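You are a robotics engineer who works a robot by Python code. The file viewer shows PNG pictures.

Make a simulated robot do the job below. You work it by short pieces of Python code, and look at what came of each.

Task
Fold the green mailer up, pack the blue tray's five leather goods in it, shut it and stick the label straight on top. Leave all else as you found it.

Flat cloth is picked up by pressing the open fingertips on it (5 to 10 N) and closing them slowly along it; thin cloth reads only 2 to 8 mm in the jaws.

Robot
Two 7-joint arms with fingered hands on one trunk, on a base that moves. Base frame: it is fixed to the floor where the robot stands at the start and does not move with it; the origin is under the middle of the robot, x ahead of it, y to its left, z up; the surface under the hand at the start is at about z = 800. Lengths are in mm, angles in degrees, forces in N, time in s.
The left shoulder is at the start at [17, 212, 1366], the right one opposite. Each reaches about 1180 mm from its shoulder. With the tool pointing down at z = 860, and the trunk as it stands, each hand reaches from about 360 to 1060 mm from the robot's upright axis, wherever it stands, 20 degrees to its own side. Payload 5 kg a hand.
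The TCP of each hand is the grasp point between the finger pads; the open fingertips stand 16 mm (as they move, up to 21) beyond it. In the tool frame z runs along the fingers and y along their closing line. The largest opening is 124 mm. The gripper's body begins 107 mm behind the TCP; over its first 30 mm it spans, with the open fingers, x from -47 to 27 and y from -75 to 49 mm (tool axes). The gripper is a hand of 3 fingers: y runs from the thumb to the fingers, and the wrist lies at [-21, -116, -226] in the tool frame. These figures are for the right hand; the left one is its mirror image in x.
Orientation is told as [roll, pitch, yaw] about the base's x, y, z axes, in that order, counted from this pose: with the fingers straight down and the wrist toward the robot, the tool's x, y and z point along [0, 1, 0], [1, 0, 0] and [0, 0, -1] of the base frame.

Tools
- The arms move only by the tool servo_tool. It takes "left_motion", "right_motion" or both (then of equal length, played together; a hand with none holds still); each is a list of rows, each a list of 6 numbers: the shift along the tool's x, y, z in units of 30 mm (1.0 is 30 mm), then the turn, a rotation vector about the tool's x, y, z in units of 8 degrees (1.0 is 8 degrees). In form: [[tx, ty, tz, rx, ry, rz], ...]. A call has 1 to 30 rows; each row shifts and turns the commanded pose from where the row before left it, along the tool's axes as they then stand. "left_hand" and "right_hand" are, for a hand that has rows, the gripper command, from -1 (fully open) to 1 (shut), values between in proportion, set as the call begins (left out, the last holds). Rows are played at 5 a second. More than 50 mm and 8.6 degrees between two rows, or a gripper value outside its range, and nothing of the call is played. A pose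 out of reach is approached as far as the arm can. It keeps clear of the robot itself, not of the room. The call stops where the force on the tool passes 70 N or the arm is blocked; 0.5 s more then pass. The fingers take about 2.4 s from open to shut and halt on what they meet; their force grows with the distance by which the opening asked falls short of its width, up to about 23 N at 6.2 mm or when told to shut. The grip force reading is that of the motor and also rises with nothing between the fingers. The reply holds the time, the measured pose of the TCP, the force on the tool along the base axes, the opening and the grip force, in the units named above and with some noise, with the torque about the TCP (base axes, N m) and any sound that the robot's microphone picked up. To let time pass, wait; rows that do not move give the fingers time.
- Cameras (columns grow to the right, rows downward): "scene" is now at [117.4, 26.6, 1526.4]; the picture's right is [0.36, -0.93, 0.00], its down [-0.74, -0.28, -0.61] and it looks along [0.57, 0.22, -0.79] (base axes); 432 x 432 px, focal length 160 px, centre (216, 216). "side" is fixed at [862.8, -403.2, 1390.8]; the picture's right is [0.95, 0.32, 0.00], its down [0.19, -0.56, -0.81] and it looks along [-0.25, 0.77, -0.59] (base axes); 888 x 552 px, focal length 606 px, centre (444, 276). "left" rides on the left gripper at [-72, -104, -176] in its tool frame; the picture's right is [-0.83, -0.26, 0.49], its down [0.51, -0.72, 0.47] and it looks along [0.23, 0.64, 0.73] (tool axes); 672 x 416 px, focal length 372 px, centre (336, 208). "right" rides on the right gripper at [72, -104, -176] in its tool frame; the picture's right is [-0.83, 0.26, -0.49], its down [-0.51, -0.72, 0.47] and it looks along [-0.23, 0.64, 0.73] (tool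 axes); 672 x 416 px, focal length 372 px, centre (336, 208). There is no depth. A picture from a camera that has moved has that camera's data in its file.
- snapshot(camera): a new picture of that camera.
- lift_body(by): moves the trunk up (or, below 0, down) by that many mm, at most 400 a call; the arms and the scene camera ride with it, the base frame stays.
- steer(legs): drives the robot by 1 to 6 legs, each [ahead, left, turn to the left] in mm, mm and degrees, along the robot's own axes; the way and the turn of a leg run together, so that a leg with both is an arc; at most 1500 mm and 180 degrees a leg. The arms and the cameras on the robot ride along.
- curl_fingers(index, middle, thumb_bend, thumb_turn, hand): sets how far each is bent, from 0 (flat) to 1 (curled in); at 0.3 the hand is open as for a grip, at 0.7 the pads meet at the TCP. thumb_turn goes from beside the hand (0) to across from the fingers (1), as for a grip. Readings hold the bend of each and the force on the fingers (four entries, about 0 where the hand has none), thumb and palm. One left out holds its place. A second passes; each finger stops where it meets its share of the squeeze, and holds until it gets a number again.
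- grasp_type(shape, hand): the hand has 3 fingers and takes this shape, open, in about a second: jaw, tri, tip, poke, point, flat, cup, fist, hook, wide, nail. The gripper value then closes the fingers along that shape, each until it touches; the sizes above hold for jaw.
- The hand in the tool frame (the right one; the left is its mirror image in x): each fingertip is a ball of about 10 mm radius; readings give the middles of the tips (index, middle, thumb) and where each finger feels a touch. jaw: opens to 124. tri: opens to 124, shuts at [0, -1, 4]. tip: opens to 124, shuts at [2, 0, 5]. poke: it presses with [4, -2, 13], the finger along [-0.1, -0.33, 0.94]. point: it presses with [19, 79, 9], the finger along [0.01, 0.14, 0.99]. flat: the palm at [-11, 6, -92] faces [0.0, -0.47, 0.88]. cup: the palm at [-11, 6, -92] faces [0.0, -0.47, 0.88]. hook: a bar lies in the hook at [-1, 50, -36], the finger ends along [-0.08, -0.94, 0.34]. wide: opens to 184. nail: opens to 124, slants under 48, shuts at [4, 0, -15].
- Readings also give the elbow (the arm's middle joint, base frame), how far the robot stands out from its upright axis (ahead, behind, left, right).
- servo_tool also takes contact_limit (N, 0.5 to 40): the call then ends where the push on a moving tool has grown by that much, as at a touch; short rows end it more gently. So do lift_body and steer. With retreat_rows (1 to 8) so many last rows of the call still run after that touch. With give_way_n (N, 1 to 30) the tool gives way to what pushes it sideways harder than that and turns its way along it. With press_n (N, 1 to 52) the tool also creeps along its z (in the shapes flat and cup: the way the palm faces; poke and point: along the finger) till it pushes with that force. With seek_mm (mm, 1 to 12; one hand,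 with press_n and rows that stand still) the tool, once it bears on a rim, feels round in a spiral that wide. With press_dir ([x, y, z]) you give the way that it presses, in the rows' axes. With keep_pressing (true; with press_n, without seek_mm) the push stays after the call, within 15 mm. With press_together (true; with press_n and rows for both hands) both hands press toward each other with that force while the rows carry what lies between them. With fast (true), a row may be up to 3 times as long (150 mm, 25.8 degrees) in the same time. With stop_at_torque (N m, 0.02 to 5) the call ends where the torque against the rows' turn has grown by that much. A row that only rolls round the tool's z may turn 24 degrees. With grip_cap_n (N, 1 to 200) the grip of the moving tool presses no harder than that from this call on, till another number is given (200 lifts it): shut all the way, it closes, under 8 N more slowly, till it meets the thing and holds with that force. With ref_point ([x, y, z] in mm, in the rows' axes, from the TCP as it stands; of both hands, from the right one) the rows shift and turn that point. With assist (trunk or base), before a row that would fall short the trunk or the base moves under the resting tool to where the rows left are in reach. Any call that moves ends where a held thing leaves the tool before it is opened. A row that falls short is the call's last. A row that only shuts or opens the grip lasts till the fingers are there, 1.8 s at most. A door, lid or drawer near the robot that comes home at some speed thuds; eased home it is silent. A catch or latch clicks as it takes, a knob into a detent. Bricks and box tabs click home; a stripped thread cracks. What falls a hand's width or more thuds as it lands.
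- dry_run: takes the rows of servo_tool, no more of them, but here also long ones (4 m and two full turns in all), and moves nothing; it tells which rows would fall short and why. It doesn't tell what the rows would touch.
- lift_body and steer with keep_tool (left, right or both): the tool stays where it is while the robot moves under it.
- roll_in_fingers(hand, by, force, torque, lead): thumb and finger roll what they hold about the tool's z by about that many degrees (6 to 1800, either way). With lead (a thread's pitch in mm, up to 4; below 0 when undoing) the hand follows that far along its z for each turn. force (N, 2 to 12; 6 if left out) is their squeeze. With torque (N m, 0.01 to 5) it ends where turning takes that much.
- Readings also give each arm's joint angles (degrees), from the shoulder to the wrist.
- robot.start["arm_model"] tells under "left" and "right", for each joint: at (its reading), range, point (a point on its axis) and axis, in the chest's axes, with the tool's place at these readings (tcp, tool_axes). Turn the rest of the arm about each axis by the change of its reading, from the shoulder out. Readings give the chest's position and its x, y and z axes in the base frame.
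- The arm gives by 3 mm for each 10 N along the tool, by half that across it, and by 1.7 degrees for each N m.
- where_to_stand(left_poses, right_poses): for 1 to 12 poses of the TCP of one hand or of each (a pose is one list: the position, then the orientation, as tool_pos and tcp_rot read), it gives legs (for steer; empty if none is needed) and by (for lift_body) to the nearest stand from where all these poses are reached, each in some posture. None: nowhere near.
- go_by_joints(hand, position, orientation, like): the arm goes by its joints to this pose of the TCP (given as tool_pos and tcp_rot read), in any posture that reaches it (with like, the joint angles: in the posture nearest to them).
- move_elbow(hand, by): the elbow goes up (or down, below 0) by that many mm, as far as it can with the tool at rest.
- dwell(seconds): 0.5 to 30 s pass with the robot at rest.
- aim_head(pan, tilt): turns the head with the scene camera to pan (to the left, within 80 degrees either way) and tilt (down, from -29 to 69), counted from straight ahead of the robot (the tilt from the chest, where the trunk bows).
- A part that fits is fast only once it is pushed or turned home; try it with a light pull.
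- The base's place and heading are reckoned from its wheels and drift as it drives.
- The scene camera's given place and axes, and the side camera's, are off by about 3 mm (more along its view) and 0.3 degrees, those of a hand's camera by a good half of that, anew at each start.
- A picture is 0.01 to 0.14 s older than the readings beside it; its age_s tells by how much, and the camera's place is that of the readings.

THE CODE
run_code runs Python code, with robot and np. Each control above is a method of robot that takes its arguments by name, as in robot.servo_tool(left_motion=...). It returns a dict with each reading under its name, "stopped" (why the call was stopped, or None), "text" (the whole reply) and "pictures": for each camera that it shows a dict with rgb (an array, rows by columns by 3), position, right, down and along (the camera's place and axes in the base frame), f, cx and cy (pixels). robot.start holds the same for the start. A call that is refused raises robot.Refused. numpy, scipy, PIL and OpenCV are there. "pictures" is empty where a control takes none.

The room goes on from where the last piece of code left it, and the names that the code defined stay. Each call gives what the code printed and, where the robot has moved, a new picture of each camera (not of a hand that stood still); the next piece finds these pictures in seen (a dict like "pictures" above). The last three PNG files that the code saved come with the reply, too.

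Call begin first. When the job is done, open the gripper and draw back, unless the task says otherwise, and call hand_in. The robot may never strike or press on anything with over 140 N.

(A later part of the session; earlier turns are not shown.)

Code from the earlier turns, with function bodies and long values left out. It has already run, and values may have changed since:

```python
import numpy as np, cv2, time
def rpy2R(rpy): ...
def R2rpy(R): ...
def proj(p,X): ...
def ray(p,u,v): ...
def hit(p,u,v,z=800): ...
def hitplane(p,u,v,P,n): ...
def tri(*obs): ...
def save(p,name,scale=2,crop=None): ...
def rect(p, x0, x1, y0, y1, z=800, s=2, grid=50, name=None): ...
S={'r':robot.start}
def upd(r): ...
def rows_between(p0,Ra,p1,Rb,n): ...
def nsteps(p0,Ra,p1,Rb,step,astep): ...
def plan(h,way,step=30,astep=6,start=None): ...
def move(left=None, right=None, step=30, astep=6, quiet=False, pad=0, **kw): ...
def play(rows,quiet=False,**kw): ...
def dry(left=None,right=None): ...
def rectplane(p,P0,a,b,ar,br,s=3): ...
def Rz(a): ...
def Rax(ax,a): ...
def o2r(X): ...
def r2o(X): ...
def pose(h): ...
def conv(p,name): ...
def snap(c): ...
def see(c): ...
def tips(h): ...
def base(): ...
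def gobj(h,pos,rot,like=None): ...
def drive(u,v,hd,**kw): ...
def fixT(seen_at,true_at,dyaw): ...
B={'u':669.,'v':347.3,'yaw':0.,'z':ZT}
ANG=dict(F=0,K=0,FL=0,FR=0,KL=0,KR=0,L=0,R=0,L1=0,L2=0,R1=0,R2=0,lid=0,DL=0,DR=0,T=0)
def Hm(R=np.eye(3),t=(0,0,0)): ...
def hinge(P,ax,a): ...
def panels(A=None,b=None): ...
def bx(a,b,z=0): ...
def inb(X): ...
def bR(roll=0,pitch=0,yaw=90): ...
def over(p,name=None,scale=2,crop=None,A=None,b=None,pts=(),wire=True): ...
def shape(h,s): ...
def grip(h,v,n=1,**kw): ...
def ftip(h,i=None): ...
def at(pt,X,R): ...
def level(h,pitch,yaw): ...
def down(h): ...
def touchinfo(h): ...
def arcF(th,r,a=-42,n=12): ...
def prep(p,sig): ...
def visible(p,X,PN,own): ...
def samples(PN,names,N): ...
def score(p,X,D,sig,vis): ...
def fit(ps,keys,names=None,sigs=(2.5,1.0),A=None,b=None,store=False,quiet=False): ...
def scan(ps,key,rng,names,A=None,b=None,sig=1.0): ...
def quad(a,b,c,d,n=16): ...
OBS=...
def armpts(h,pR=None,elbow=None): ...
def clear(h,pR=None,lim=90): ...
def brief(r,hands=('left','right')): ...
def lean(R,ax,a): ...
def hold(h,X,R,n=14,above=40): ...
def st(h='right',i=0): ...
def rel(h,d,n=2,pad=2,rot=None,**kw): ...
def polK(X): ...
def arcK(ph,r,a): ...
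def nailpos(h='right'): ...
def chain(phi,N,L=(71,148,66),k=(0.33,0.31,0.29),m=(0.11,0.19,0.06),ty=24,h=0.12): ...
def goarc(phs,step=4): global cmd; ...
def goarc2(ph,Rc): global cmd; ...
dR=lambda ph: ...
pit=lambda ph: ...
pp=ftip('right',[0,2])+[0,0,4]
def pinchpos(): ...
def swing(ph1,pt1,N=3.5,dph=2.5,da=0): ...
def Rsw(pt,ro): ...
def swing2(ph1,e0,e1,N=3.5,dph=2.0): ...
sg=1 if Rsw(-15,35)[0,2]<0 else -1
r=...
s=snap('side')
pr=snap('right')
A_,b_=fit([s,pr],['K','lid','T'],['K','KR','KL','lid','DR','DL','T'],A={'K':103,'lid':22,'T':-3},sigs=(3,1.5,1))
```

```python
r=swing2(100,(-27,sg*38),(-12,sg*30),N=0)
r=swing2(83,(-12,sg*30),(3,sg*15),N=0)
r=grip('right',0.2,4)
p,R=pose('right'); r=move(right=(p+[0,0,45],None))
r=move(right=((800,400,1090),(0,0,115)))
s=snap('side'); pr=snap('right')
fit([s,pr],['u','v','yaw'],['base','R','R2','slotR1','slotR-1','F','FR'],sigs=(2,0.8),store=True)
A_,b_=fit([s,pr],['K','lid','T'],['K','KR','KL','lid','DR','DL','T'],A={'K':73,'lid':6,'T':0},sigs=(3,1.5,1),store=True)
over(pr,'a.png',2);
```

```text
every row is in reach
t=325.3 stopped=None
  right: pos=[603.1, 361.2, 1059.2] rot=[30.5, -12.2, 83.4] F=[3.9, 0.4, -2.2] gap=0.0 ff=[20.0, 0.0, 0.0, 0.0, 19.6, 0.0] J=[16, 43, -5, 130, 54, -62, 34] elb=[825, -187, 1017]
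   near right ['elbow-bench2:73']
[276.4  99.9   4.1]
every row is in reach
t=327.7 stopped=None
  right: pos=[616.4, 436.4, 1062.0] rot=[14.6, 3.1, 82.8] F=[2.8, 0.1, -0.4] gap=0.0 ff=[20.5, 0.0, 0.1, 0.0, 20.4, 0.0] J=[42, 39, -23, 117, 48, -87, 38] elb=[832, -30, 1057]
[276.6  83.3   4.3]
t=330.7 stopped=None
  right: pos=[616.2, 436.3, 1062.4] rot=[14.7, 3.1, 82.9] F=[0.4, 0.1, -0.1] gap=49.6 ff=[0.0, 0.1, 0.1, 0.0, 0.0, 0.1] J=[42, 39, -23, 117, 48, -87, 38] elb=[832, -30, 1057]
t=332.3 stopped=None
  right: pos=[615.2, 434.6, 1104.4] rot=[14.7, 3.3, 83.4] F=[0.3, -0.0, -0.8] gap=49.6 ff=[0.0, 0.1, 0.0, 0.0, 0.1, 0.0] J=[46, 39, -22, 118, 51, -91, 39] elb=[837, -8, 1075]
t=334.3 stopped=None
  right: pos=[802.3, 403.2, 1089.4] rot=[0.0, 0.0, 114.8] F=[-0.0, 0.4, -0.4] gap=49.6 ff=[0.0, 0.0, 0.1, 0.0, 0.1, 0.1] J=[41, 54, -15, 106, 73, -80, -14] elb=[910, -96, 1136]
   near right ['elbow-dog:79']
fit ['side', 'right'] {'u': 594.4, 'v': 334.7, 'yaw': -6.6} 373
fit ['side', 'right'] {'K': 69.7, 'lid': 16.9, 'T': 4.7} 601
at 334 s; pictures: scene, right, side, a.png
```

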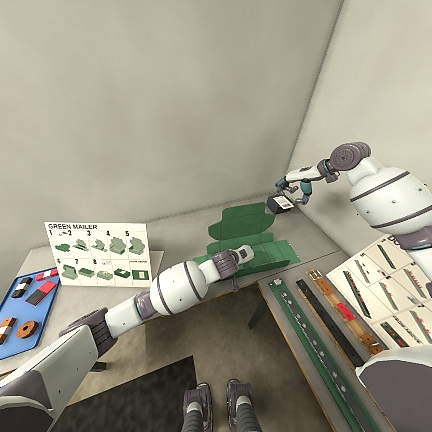

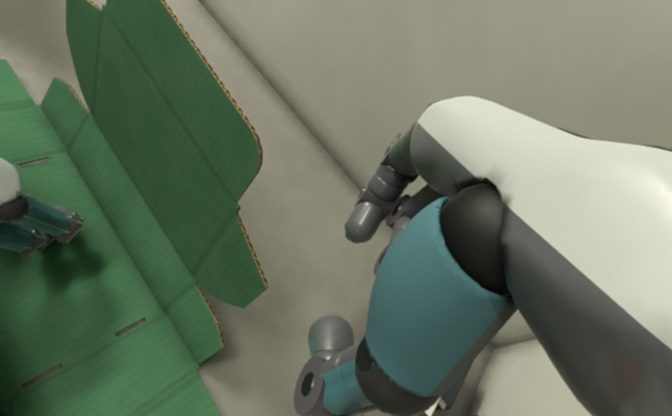

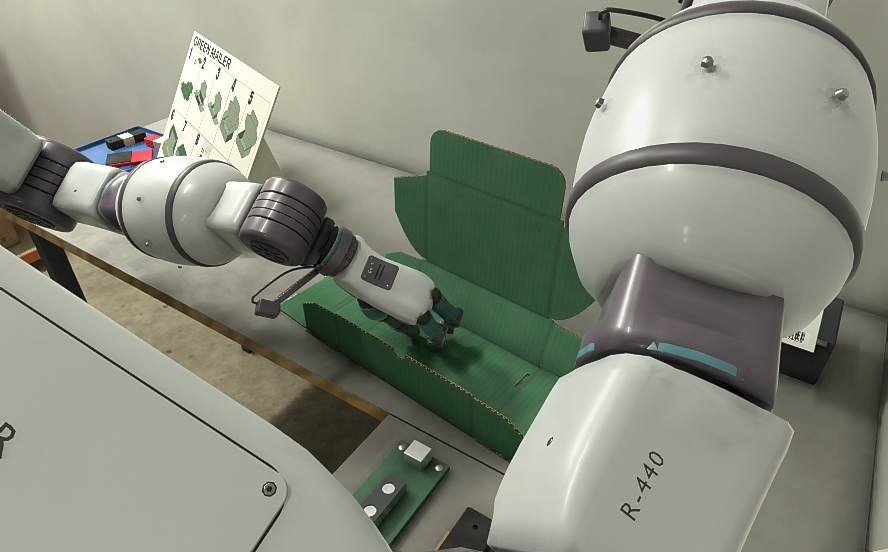

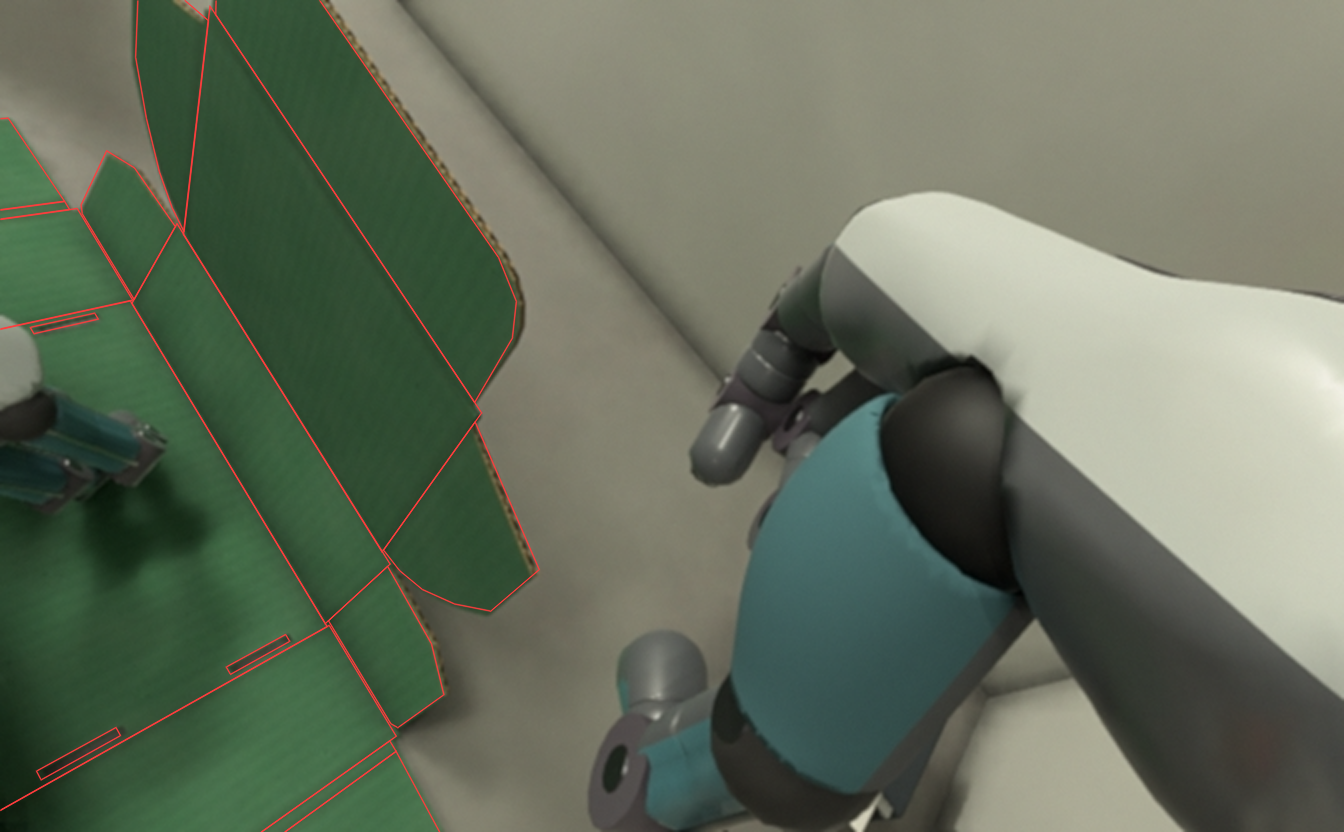

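```python
def boxobs(A=None):
    PN=panels(A); X,_=samples(PN,[n for n in PN if not n.startswith('slot')],12.01)
    for n in ('lid','T','K','F'):
        P=PN[n]; X=np.vstack([X,quad(P[0],P[1],P[2],P[-1],8)])
    OBS['box']=X[X[:,2]>815]
boxobs()
p,R=pose('left'); r=move(left=(p+[0,0,35],None),quiet=True)
Rl=bR(0,0,30)
r=move(left=(bx(-15,-20,55),Rl))
r=hold('left',bx(-3,-2,0),Rl,n=22,above=28); print(inb(pose('left')[0]))
r=shape('right','point'); r=upd(robot.dwell(seconds=1)); print(r['right_fingertips'])
pi_=ftip('right',0)
Rp=lean(bR(0,0,198),(1,0,0),-12)
w1=at(pi_,bx(215,190,290),bR(0,0,160)); w2=at(pi_,bx(130,190,150),Rp); w3=at(pi_,bx(55,150,45),Rp)
dry(right=[w1,w2,w3])
for w in (w1,w2,w3): print(w[0].round(),[c[0].round().tolist() for c in armpts('right',w) if c[2]=='wrist'])
```

```text
t=337.9 stopped=None
  left: pos=[579.3, 318.0, 855.9] rot=[-0.1, 0.0, 23.4] F=[0.7, 0.6, 0.7] gap=16.2 ff=[0.1, 0.0, 0.0, 0.0, 0.0, 0.0] J=[40, 15, -58, 108, 27, -73, 12] elb=[48, 190, 963]
   near left ['knuck-box:76']
t=342.4 stopped=None
  left: pos=[581.5, 312.0, 820.2] rot=[-0.1, 0.4, 23.5] F=[-2.5, -0.1, 19.8] gap=11.8 ff=[3.6, 0.1, 0.1, 0.0, 19.4, 0.0] J=[38, 15, -59, 105, 25, -69, 12] elb=[49, 179, 960]
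   near left ['knuck-box:47']
  tips [[600.8, 311.1, 815.1], [591.1, 332.1, 815.0], [564.9, 305.3, 816.2]] touch [([603.5, 306.7, 801.9], [-5.1, 0.8, 13.2]), None, ([562.5, 299.2, 804.0], [-4.6, -4.6, 12.3])]
[-10.22798607 -23.9909271   17.2       ]
[[18.3, 77.5, 0.5], [-13.9, -8.0, -70.2], [23.0, 36.8, -32.4]]
right hand would fall short: row 4, 5 (row 4: the arm is stretched; short by 25.0 mm and 5.0 degrees; another posture of the arm reaches the last pose; with assist the robot looks for a place from which the rows are in reach)
right fingertips at the last pose, as now bent (base frame): [[784.0, 272.0, 849.0], [878.0, 311.0, 905.0], [827.0, 271.0, 878.0]]
[ 907.  481. 1094.] [[1020.0, 447.0, 1320.0]]
[817. 541. 945.] [[932.0, 630.0, 1154.0]]
[738. 510. 840.] [[853.0, 599.0, 1049.0]]
at 345 s; pictures: scene, right, left, side
```

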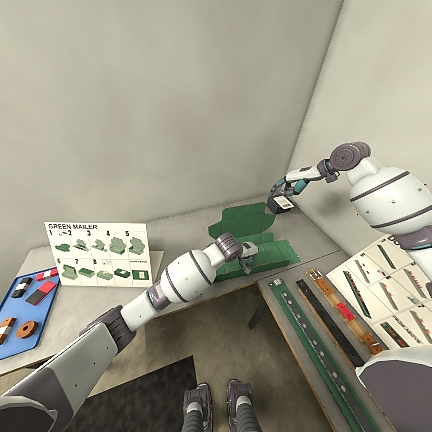

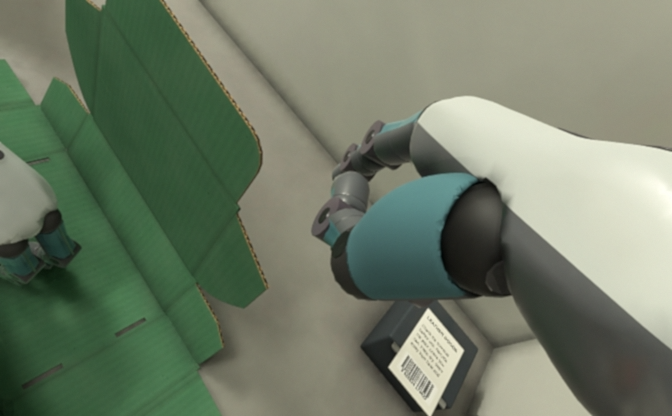

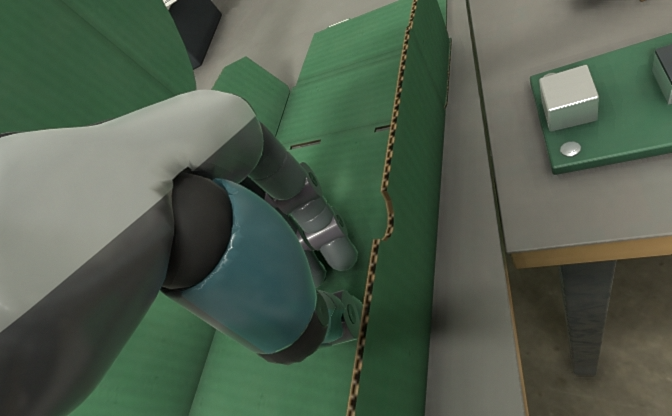

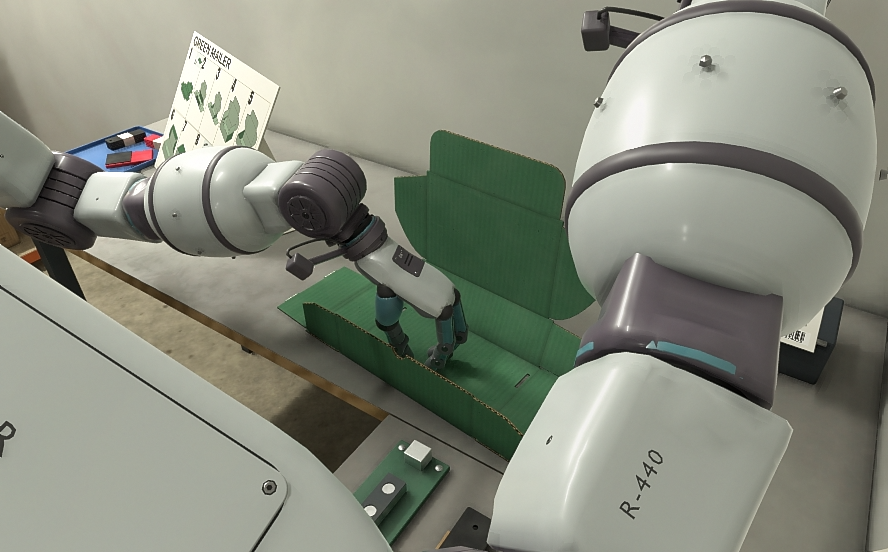

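```python
Rp=bR(0,0,193)
w1=at(pi_,bx(165,150,235),bR(0,0,150)); w2=at(pi_,bx(110,145,130),bR(0,0,180)); w3=at(pi_,bx(55,135,48),Rp)
dry(right=[w1,w2,w3])
for w in (w1,w2,w3): print(w[0].round(),[c[0].round().tolist() for c in armpts('right',w) if c[2]=='wrist'])
r=move(right=w1,step=20)
r=move(right=w2,step=15,contact_limit=5)
```

```text
every row is in reach
right fingertips at the last pose, as now bent (base frame): [[778.0, 259.0, 852.0], [868.0, 277.0, 922.0], [818.0, 248.0, 884.0]]
[ 849.  433. 1038.] [[954.0, 381.0, 1264.0]]
[799. 475. 934.] [[917.0, 483.0, 1160.0]]
[739. 489. 852.] [[852.0, 523.0, 1078.0]]
t=346.7 stopped=None
  right: pos=[848.3, 431.2, 1039.3] rot=[-0.1, -0.2, 143.3] F=[0.5, 0.3, -0.2] gap=119.1 ff=[0.1, 0.0, 0.1, 0.0, 0.0, 0.0] J=[50, 49, -20, 85, 86, -88, -53] elb=[890, -40, 1137]
   near right ['wrist-wall2:86']
t=352.2 stopped=None
  right: pos=[797.2, 476.1, 932.7] rot=[0.3, 0.1, 173.8] F=[-0.2, 1.3, 0.3] gap=119.1 ff=[0.0, 0.1, 0.0, 0.1, 0.0, 0.0] J=[57, 37, -31, 66, 85, -97, -86] elb=[836, 54, 1118]
   near right ['knuck-box:36']
at 352 s; pictures: scene, right, side
```

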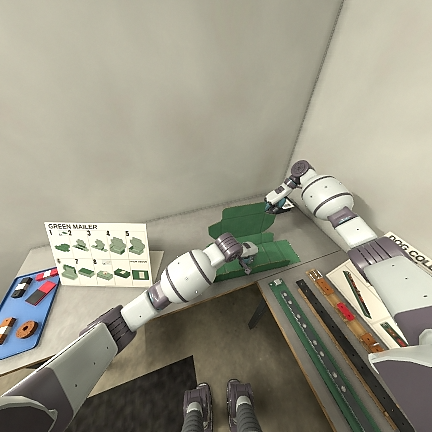

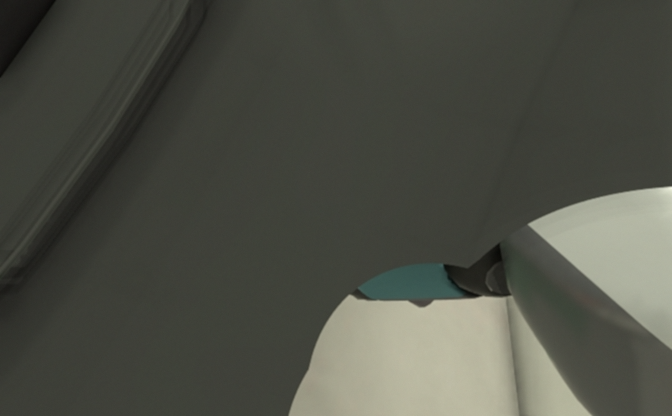

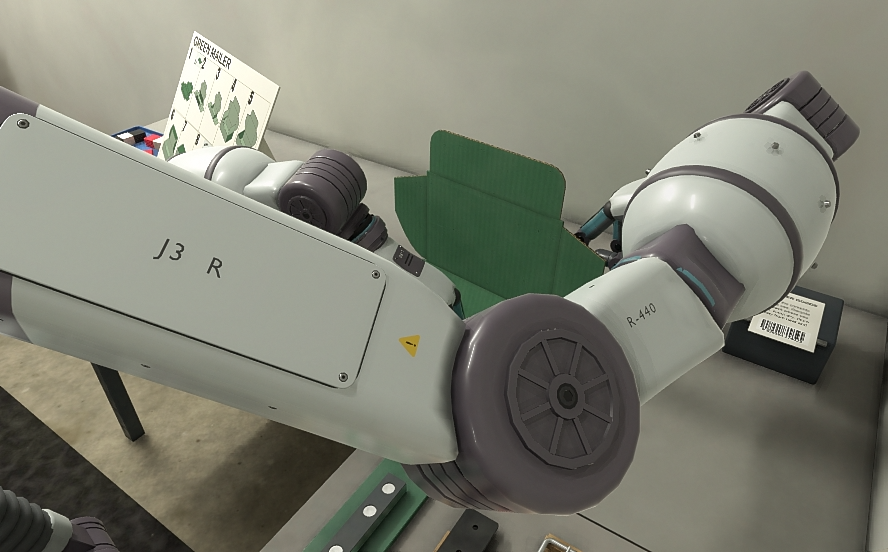

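```python
r=move(right=w3,step=12,contact_limit=5); st()
def arcKw(th,r=52,a=55,n=12):
    t=np.radians(th); return bx(a,75.7+r*np.cos(t)+n*np.sin(t),r*np.sin(t)-n*np.cos(t))
way=[at(pi_,arcKw(th),Rp) for th in (65,75,85,95,105)]
r=play({'right':plan('right',way,step=4)+[[0]*6]*3},contact_limit=12); st(); brief(r,('left',))
s=snap('side'); pl=snap('left')
A_,b_=fit([s,pl],['K','lid'],['K','KR','KL','lid','DR','DL','T'],A={'K':103,'lid':8},sigs=(5,3,1.5,1))
over(pl,'a.png',2,A=A_); over(s,'b.png',2,crop=(250,50,750,520),A=A_);
```

```text
t=356.7 stopped=None
  right: pos=[739.3, 490.7, 850.5] rot=[0.2, -0.1, -174.0] F=[-0.6, 1.2, 0.3] gap=119.1 ff=[0.0, 0.0, 0.1, 0.1, 0.0, 0.0] J=[57, 30, -36, 58, 82, -97, -98] elb=[792, 91, 1095]
   near right ['knuck-box:26']
[ 54.5 136.9  47.2] [-0.6  1.2  0.3] [0.0, 0.0, 0.1, 0.1, 0.0, 0.0] None None
t=361.8 stopped=None
  right: pos=[733.5, 431.5, 857.5] rot=[0.0, 0.1, -174.1] F=[0.1, 5.2, -0.6] gap=119.1 ff=[5.3, 0.0, 0.1, 0.1, 0.0, 0.1] J=[50, 37, -34, 73, 85, -96, -92] elb=[823, 21, 1078]
   near right ['knuck-box:-30']
[56.  77.5 53.6] [ 0.1  5.2 -0.6] [5.3, 0.0, 0.1, 0.1, 0.0, 0.1] [5.7 6.9 5.4] None
t=361.8 stopped=None
  left: pos=[580.8, 312.8, 819.2] rot=[-0.1, 0.3, 23.4] F=[-3.3, -1.1, 23.0] gap=12.1 ff=[4.7, 0.1, 0.1, 0.1, 19.2, 0.0] J=[38, 15, -59, 105, 25, -69, 12] elb=[50, 181, 957]
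   near left ['knuck-box:47']
fit ['side', 'left'] {'K': 102.9, 'lid': -1.3} 240
at 362 s; pictures: scene, right, side, a.png, b.png
```

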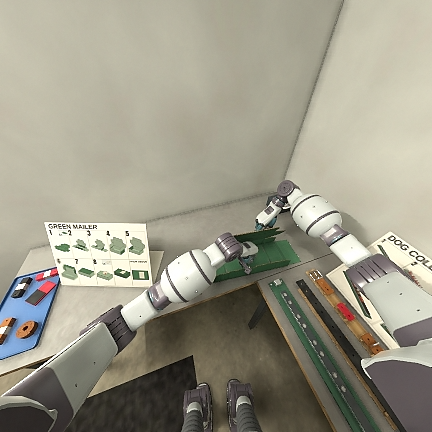

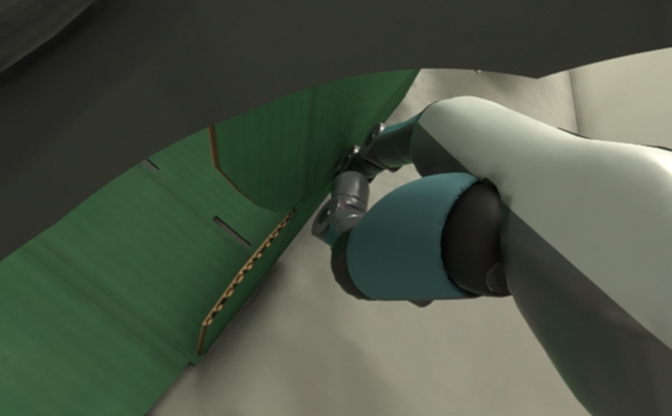

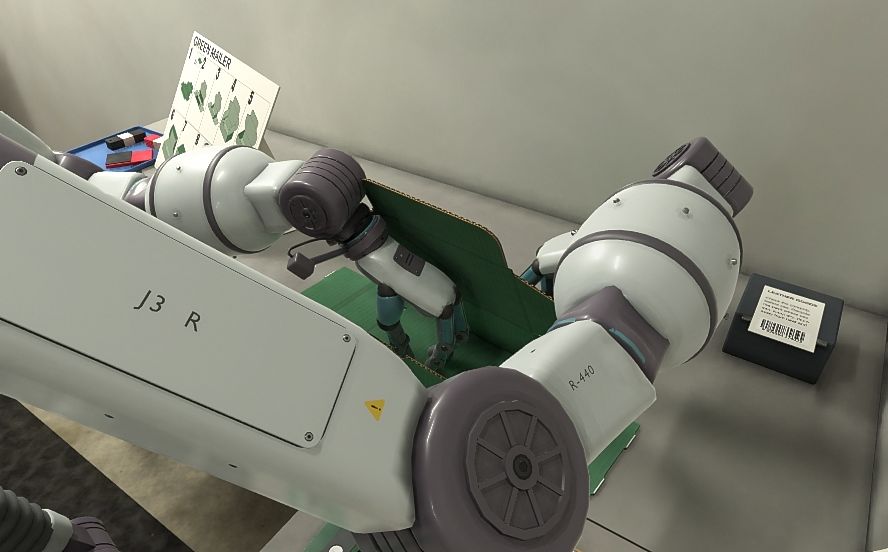

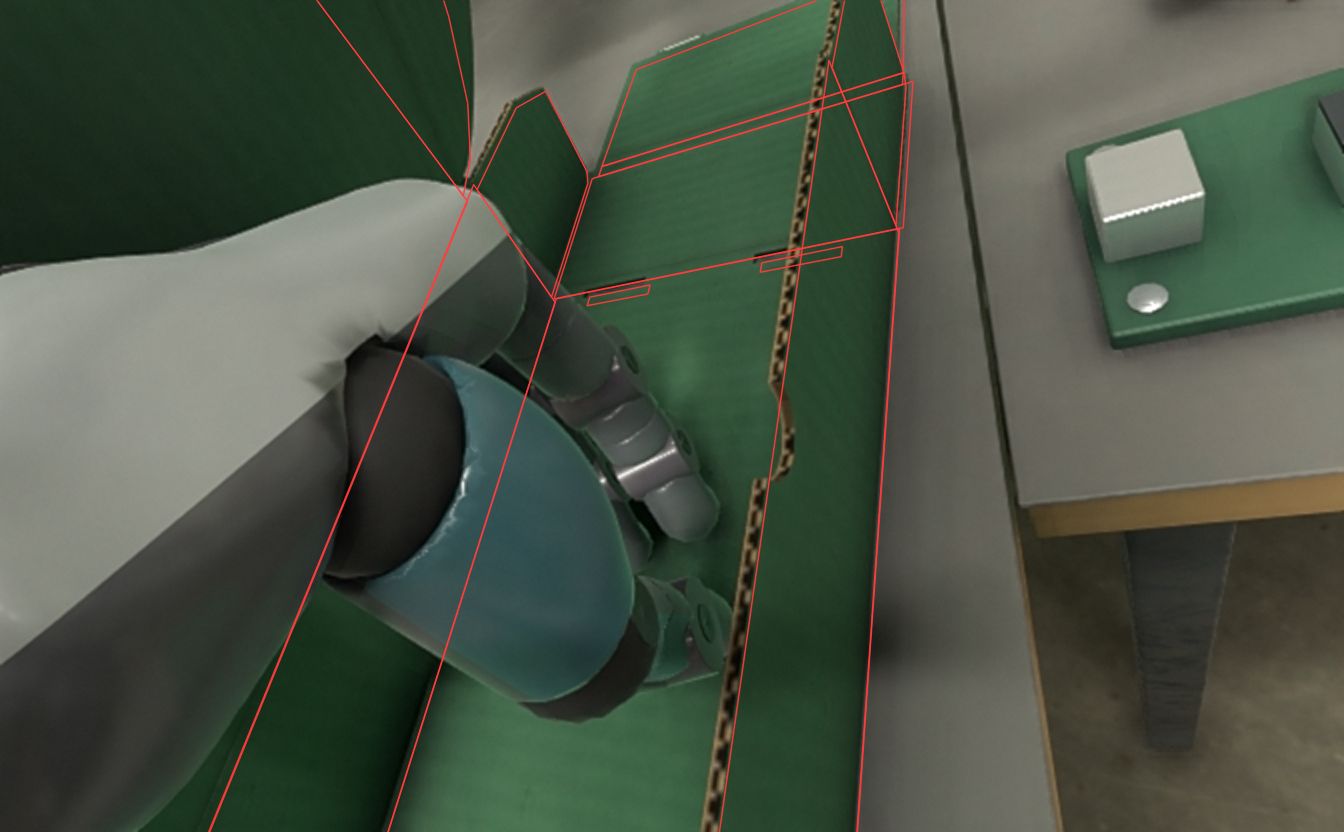

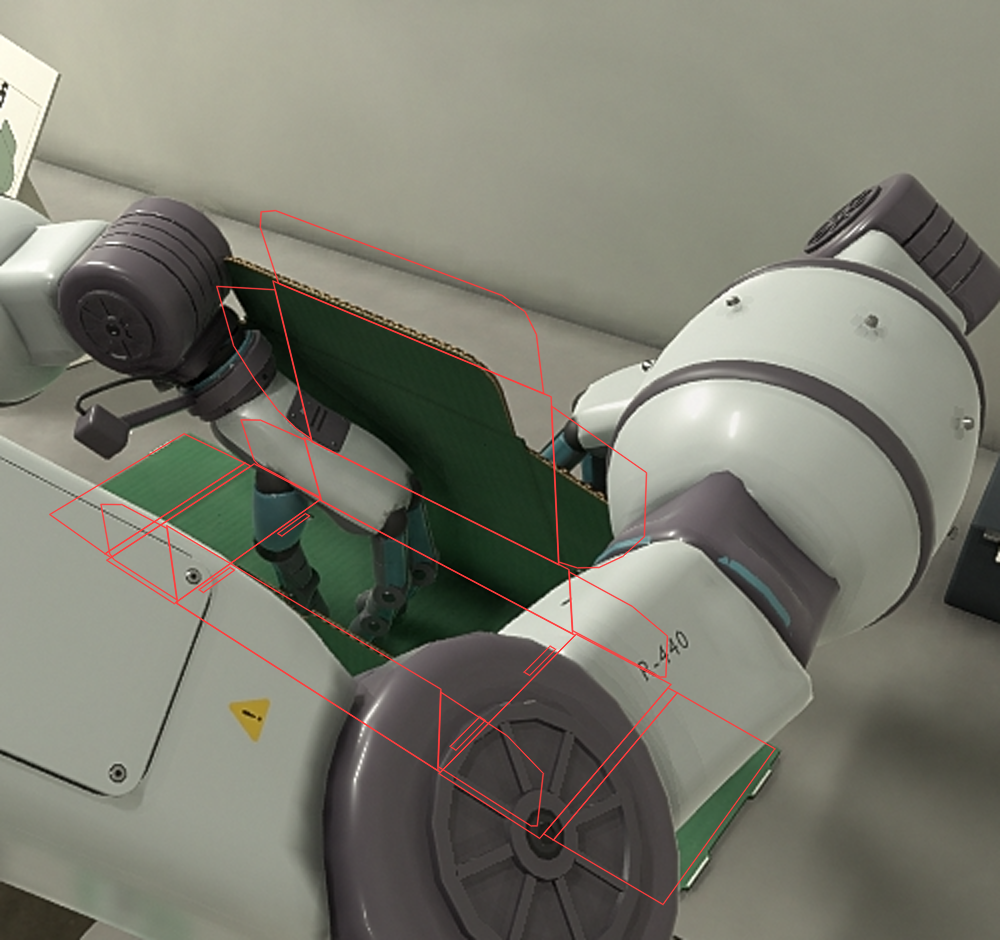

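```python
way=[at(pi_,arcKw(th,n=12.5),Rp) for th in (112,119,125)]
r=play({'right':plan('right',way,step=4)+[[0]*6]*4},contact_limit=12); st(); brief(r,('left',))
s1=snap('side'); pl1=snap('left')
def baseonly(p,**k): return fit(p,['u','v','yaw'],['base','R','R2','slotR1','slotR-1','slotL1','slotL-1','L','L2'],sigs=(2,0.8),**k)[1]
bl=baseonly(pl1,A={'K':120}); k1=scan(pl1,'K',(100,135,1),['KR'],b=bl)
r=play({'right':plan('right',[at(pi_,arcKw(th,n=12.5),Rp) for th in (110,95,80,65)],step=5)+[[0]*6]*2})
s=snap('side'); pl=snap('left'); pr=snap('right')
k2=scan(pl,'K',(70,110,1),['KR'],b=bl); l2=scan([s],'lid',(-30,30,1),['lid','T','DL'],A={'K':k2})
over(pl,'a.png',2,A={'K':k2,'lid':l2},b=bl); over(s,'b.png',2,crop=(250,50,750,520),A={'K':k2,'lid':l2}); save(s1,'c.png',2,crop=(250,50,750,520))
```

```text
t=364.5 stopped=None
  right: pos=[731.6, 411.0, 854.7] rot=[-0.2, -0.2, -174.1] F=[3.5, 10.4, 1.4] gap=119.1 ff=[9.5, 0.0, 0.0, 0.0, 0.0, 0.1] J=[47, 39, -33, 76, 86, -96, -91] elb=[829, 2, 1073]
   near right ['palm-box:-27']
[56.3 55.8 52.8] [ 3.5 10.4  1.4] [9.5, 0.0, 0.0, 0.0, 0.0, 0.1] [5.9 8.  8.2] None
t=364.5 stopped=None
  left: pos=[580.9, 311.4, 820.3] rot=[-0.0, 0.2, 23.4] F=[-1.2, -5.0, 23.3] gap=15.4 ff=[1.3, 0.0, 0.1, 0.0, 22.3, 2.5] J=[38, 15, -59, 105, 25, -69, 12] elb=[48, 179, 957]
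   near left ['knuck-box:47']
fit ['left'] {'u': 598.2, 'v': 331.6, 'yaw': -7.4} 159
scan K [(121.0, np.float64(50.7)), (101.0, np.float64(29.1)), (133.0, np.float64(5.9))]
t=367.8 stopped=None
  right: pos=[735.7, 459.8, 844.1] rot=[-0.1, 0.2, -172.2] F=[0.0, -0.3, -0.2] gap=0.0 ff=[0.1, 0.0, 0.0, 0.0, 0.0, 0.1] J=[53, 33, -36, 65, 83, -97, -97] elb=[805, 59, 1083]
   near right ['knuck-box:-5']
scan K [(86.0, np.float64(42.9)), (98.0, np.float64(29.3))]
scan lid [(-5.0, np.float64(122.5)), (-8.0, np.float64(117.6)), (27.0, np.float64(97.3))]
at 368 s; pictures: scene, right, left, side, a.png, b.png, c.png
```

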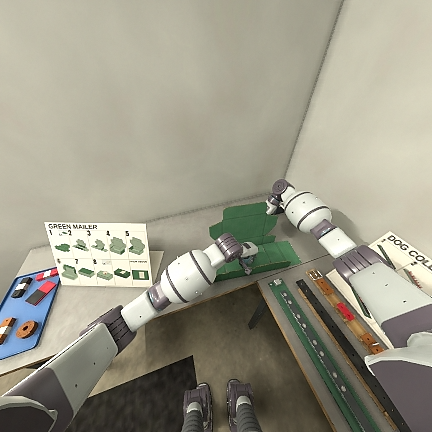

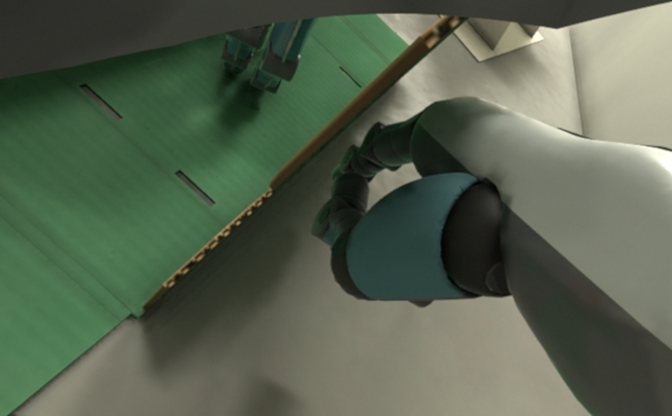

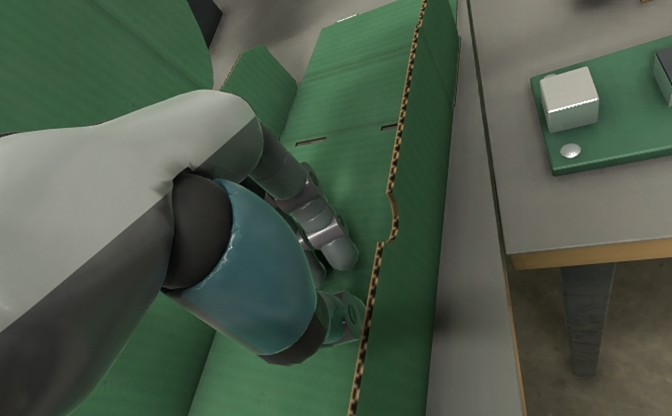

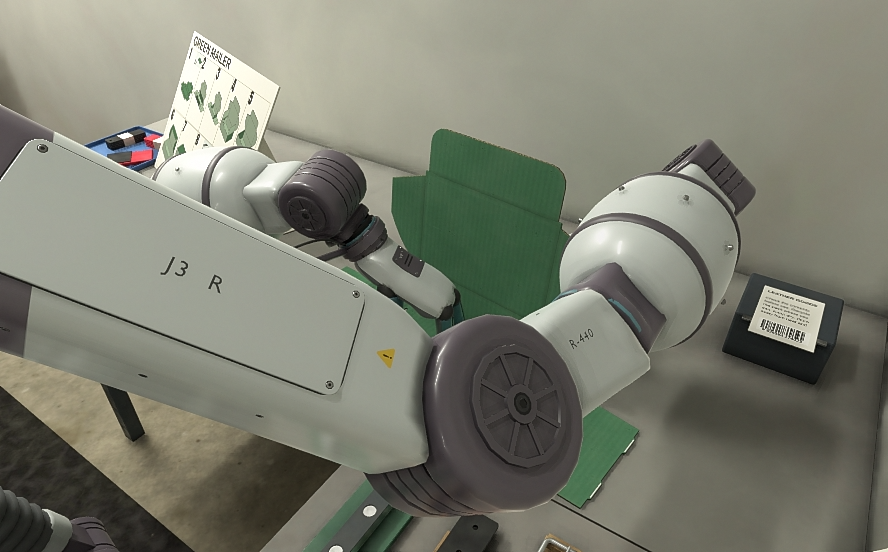

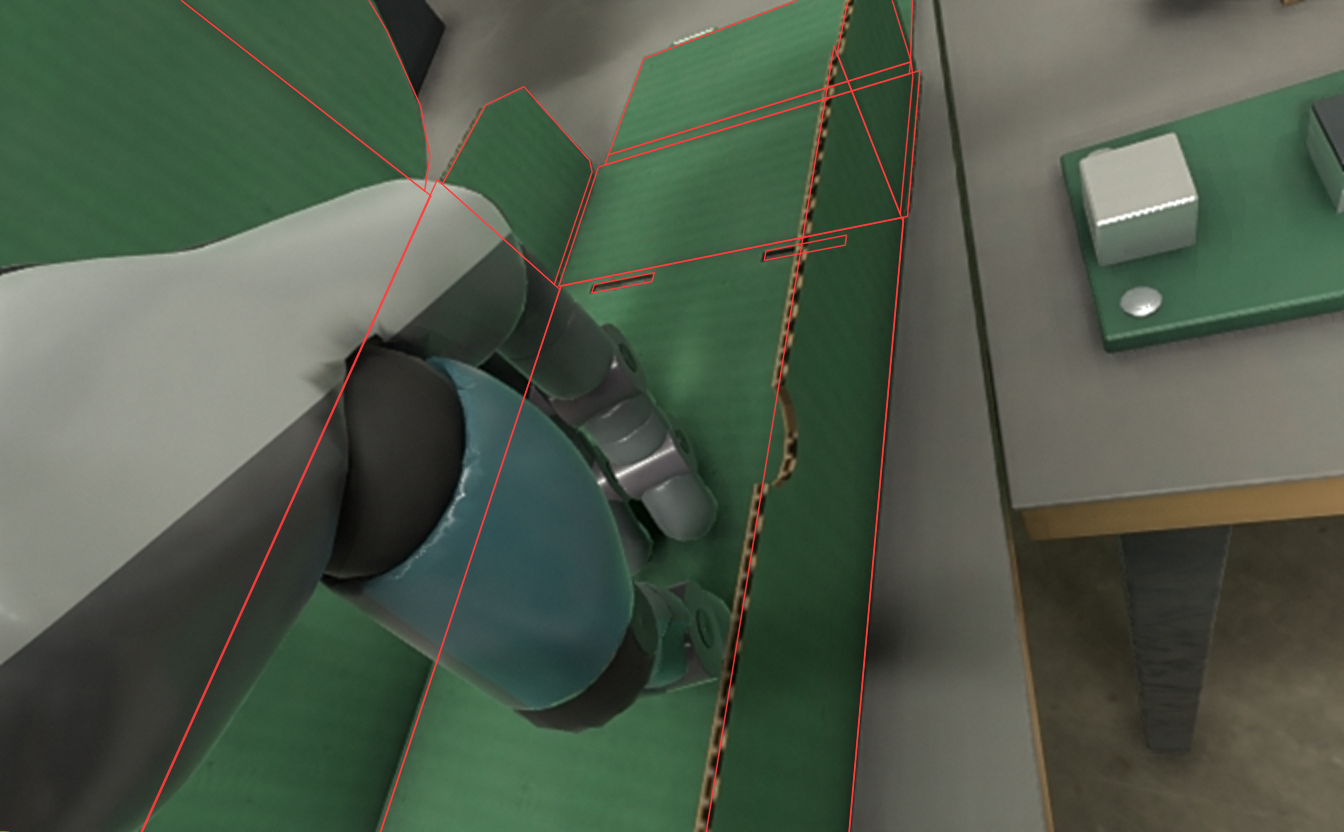

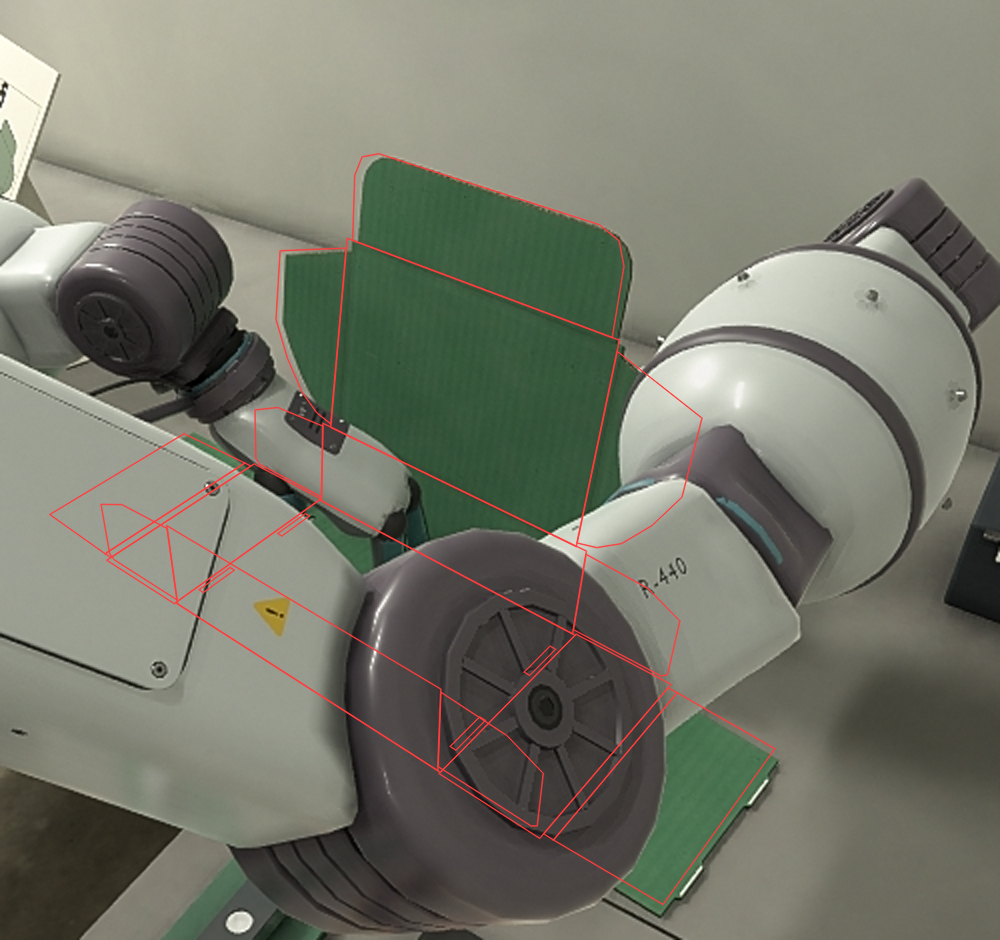

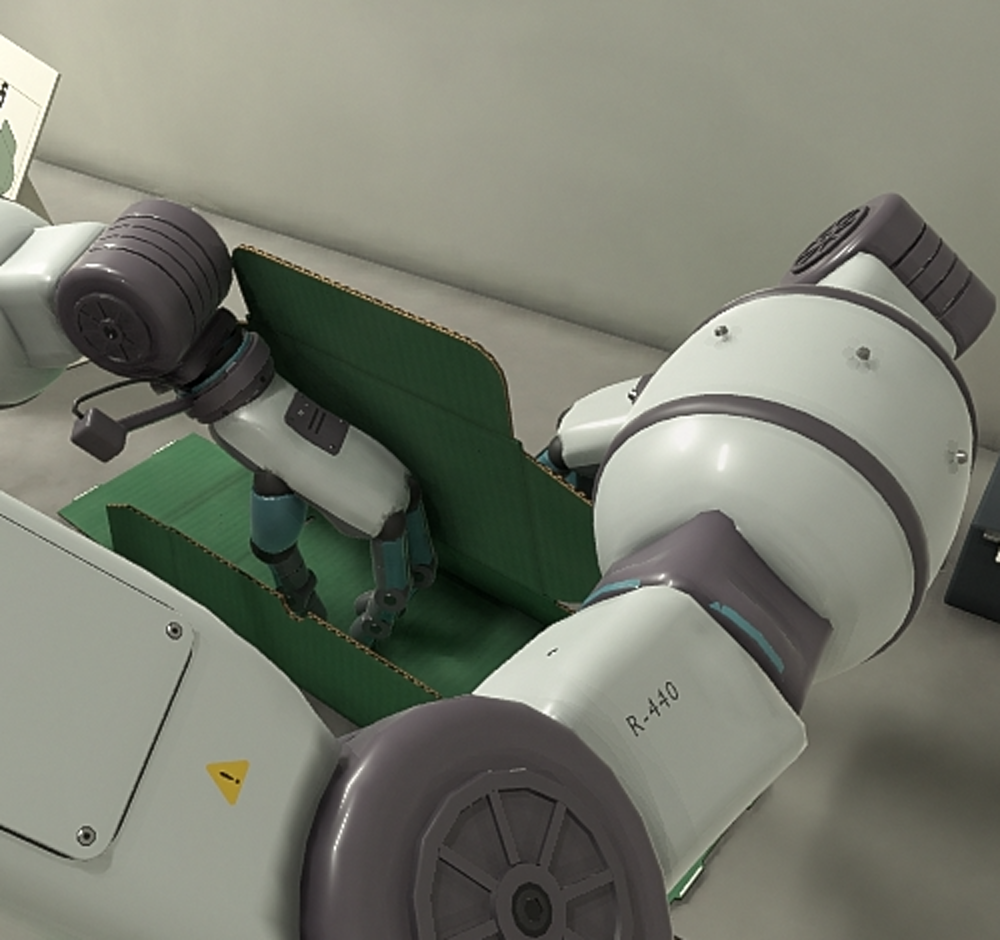

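```python
way=[at(pi_,arcKw(th,n=12.5),Rp) for th in (85,100,112,120,126,130.5)]
r=play({'right':plan('right',way,step=4)+[[0]*6]*4},contact_limit=16); st(); brief(r,('left',))
pl1=snap('left'); bl=baseonly(pl1,A={'K':120},b=bl); k1=scan(pl1,'K',(100,135,1),['KR'],b=bl)
r=play({'right':plan('right',[at(pi_,arcKw(th,n=12.5),Rp) for th in (115,100,85,65)]+[w3],step=6)})
pl=snap('left'); k2=scan(pl,'K',(70,110,0.5),['KR'],b=bl)
r=play({'right':plan('right',[w2,at(pi_,bx(200,160,235),bR(0,0,150))],step=15)})
r=move(right=(bx(230,-10,230),bR(0,0,125)),step=20)
s=snap('side'); pr=snap('right'); pl=snap('left')
B.update(u=bl['u'],v=bl['v'],yaw=bl['yaw']); ANG.update(K=k2,lid=-6)
for p in (s,pl,pr): fit(p,['u','v','yaw','K','lid','F'],None,sigs=(2,1))
over(pr,'a.png',2);
```

```text
t=372.7 stopped=None
  right: pos=[729.3, 410.9, 852.2] rot=[-0.1, -0.2, -174.9] F=[3.2, 9.9, 2.4] gap=118.9 ff=[10.4, 0.1, 0.0, 0.0, 0.0, 0.1] J=[46, 38, -33, 77, 85, -95, -91] elb=[828, -2, 1071]
   near right ['palm-box:-30']
[54.  57.9 49.2] [3.2 9.9 2.4] [10.4, 0.1, 0.0, 0.0, 0.0, 0.1] [7.2 7.8 8.7] None
t=372.7 stopped=None
  left: pos=[582.2, 310.6, 819.3] rot=[-0.1, 0.1, 23.3] F=[-2.9, -6.6, 23.4] gap=15.3 ff=[2.9, 0.0, 0.1, 0.0, 22.5, 2.6] J=[38, 15, -59, 105, 25, -69, 12] elb=[48, 178, 954]
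   near left ['knuck-box:45']
fit ['left'] {'u': 596.2, 'v': 331.8, 'yaw': -7.4} 165
scan K [(122.0, np.float64(51.3)), (105.0, np.float64(28.0)), (133.0, np.float64(6.3))]
t=376.6 stopped=None
  right: pos=[736.8, 486.5, 850.0] rot=[0.5, 0.1, -172.5] F=[0.0, 0.6, -0.6] gap=118.9 ff=[0.1, 0.0, 0.0, 0.0, 0.0, 0.1] J=[57, 30, -36, 58, 82, -98, -99] elb=[788, 87, 1094]
   near right ['knuck-box:22']
scan K [(92.0, np.float64(46.5)), (99.0, np.float64(35.2)), (77.0, np.float64(13.8))]
t=380.5 stopped=None
  right: pos=[886.8, 437.7, 1038.7] rot=[-0.4, 0.1, 143.9] F=[0.0, 0.3, 0.2] gap=118.9 ff=[0.1, 0.0, 0.1, 0.1, 0.1, 0.0] J=[52, 49, -20, 78, 85, -90, -58] elb=[893, -26, 1145]
   near right ['wrist-wall2:48']
t=382.6 stopped=None
  right: pos=[819.2, 300.4, 1031.3] rot=[-0.2, -0.1, 118.3] F=[-0.5, 0.3, 0.0] gap=118.9 ff=[0.0, 0.0, 0.0, 0.1, 0.0, 0.0] J=[17, 65, -2, 114, 81, -68, -21] elb=[926, -222, 1168]
   near right ['elbow-dog:84']
fit ['side'] {'u': 597.9, 'v': 332.2, 'yaw': -7.8, 'K': 86.9, 'lid': 1.1, 'F': 92.4} 595
fit ['left'] {'u': 598.8, 'v': 331.1, 'yaw': -7.7, 'K': 89.7, 'lid': -1.6, 'F': 91.7} 378
fit ['right'] {'u': 596.2, 'v': 332.5, 'yaw': -7.5, 'K': 91.0, 'lid': -4.4, 'F': 92.6} 682
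at 383 s; pictures: scene, right, side, a.png
```

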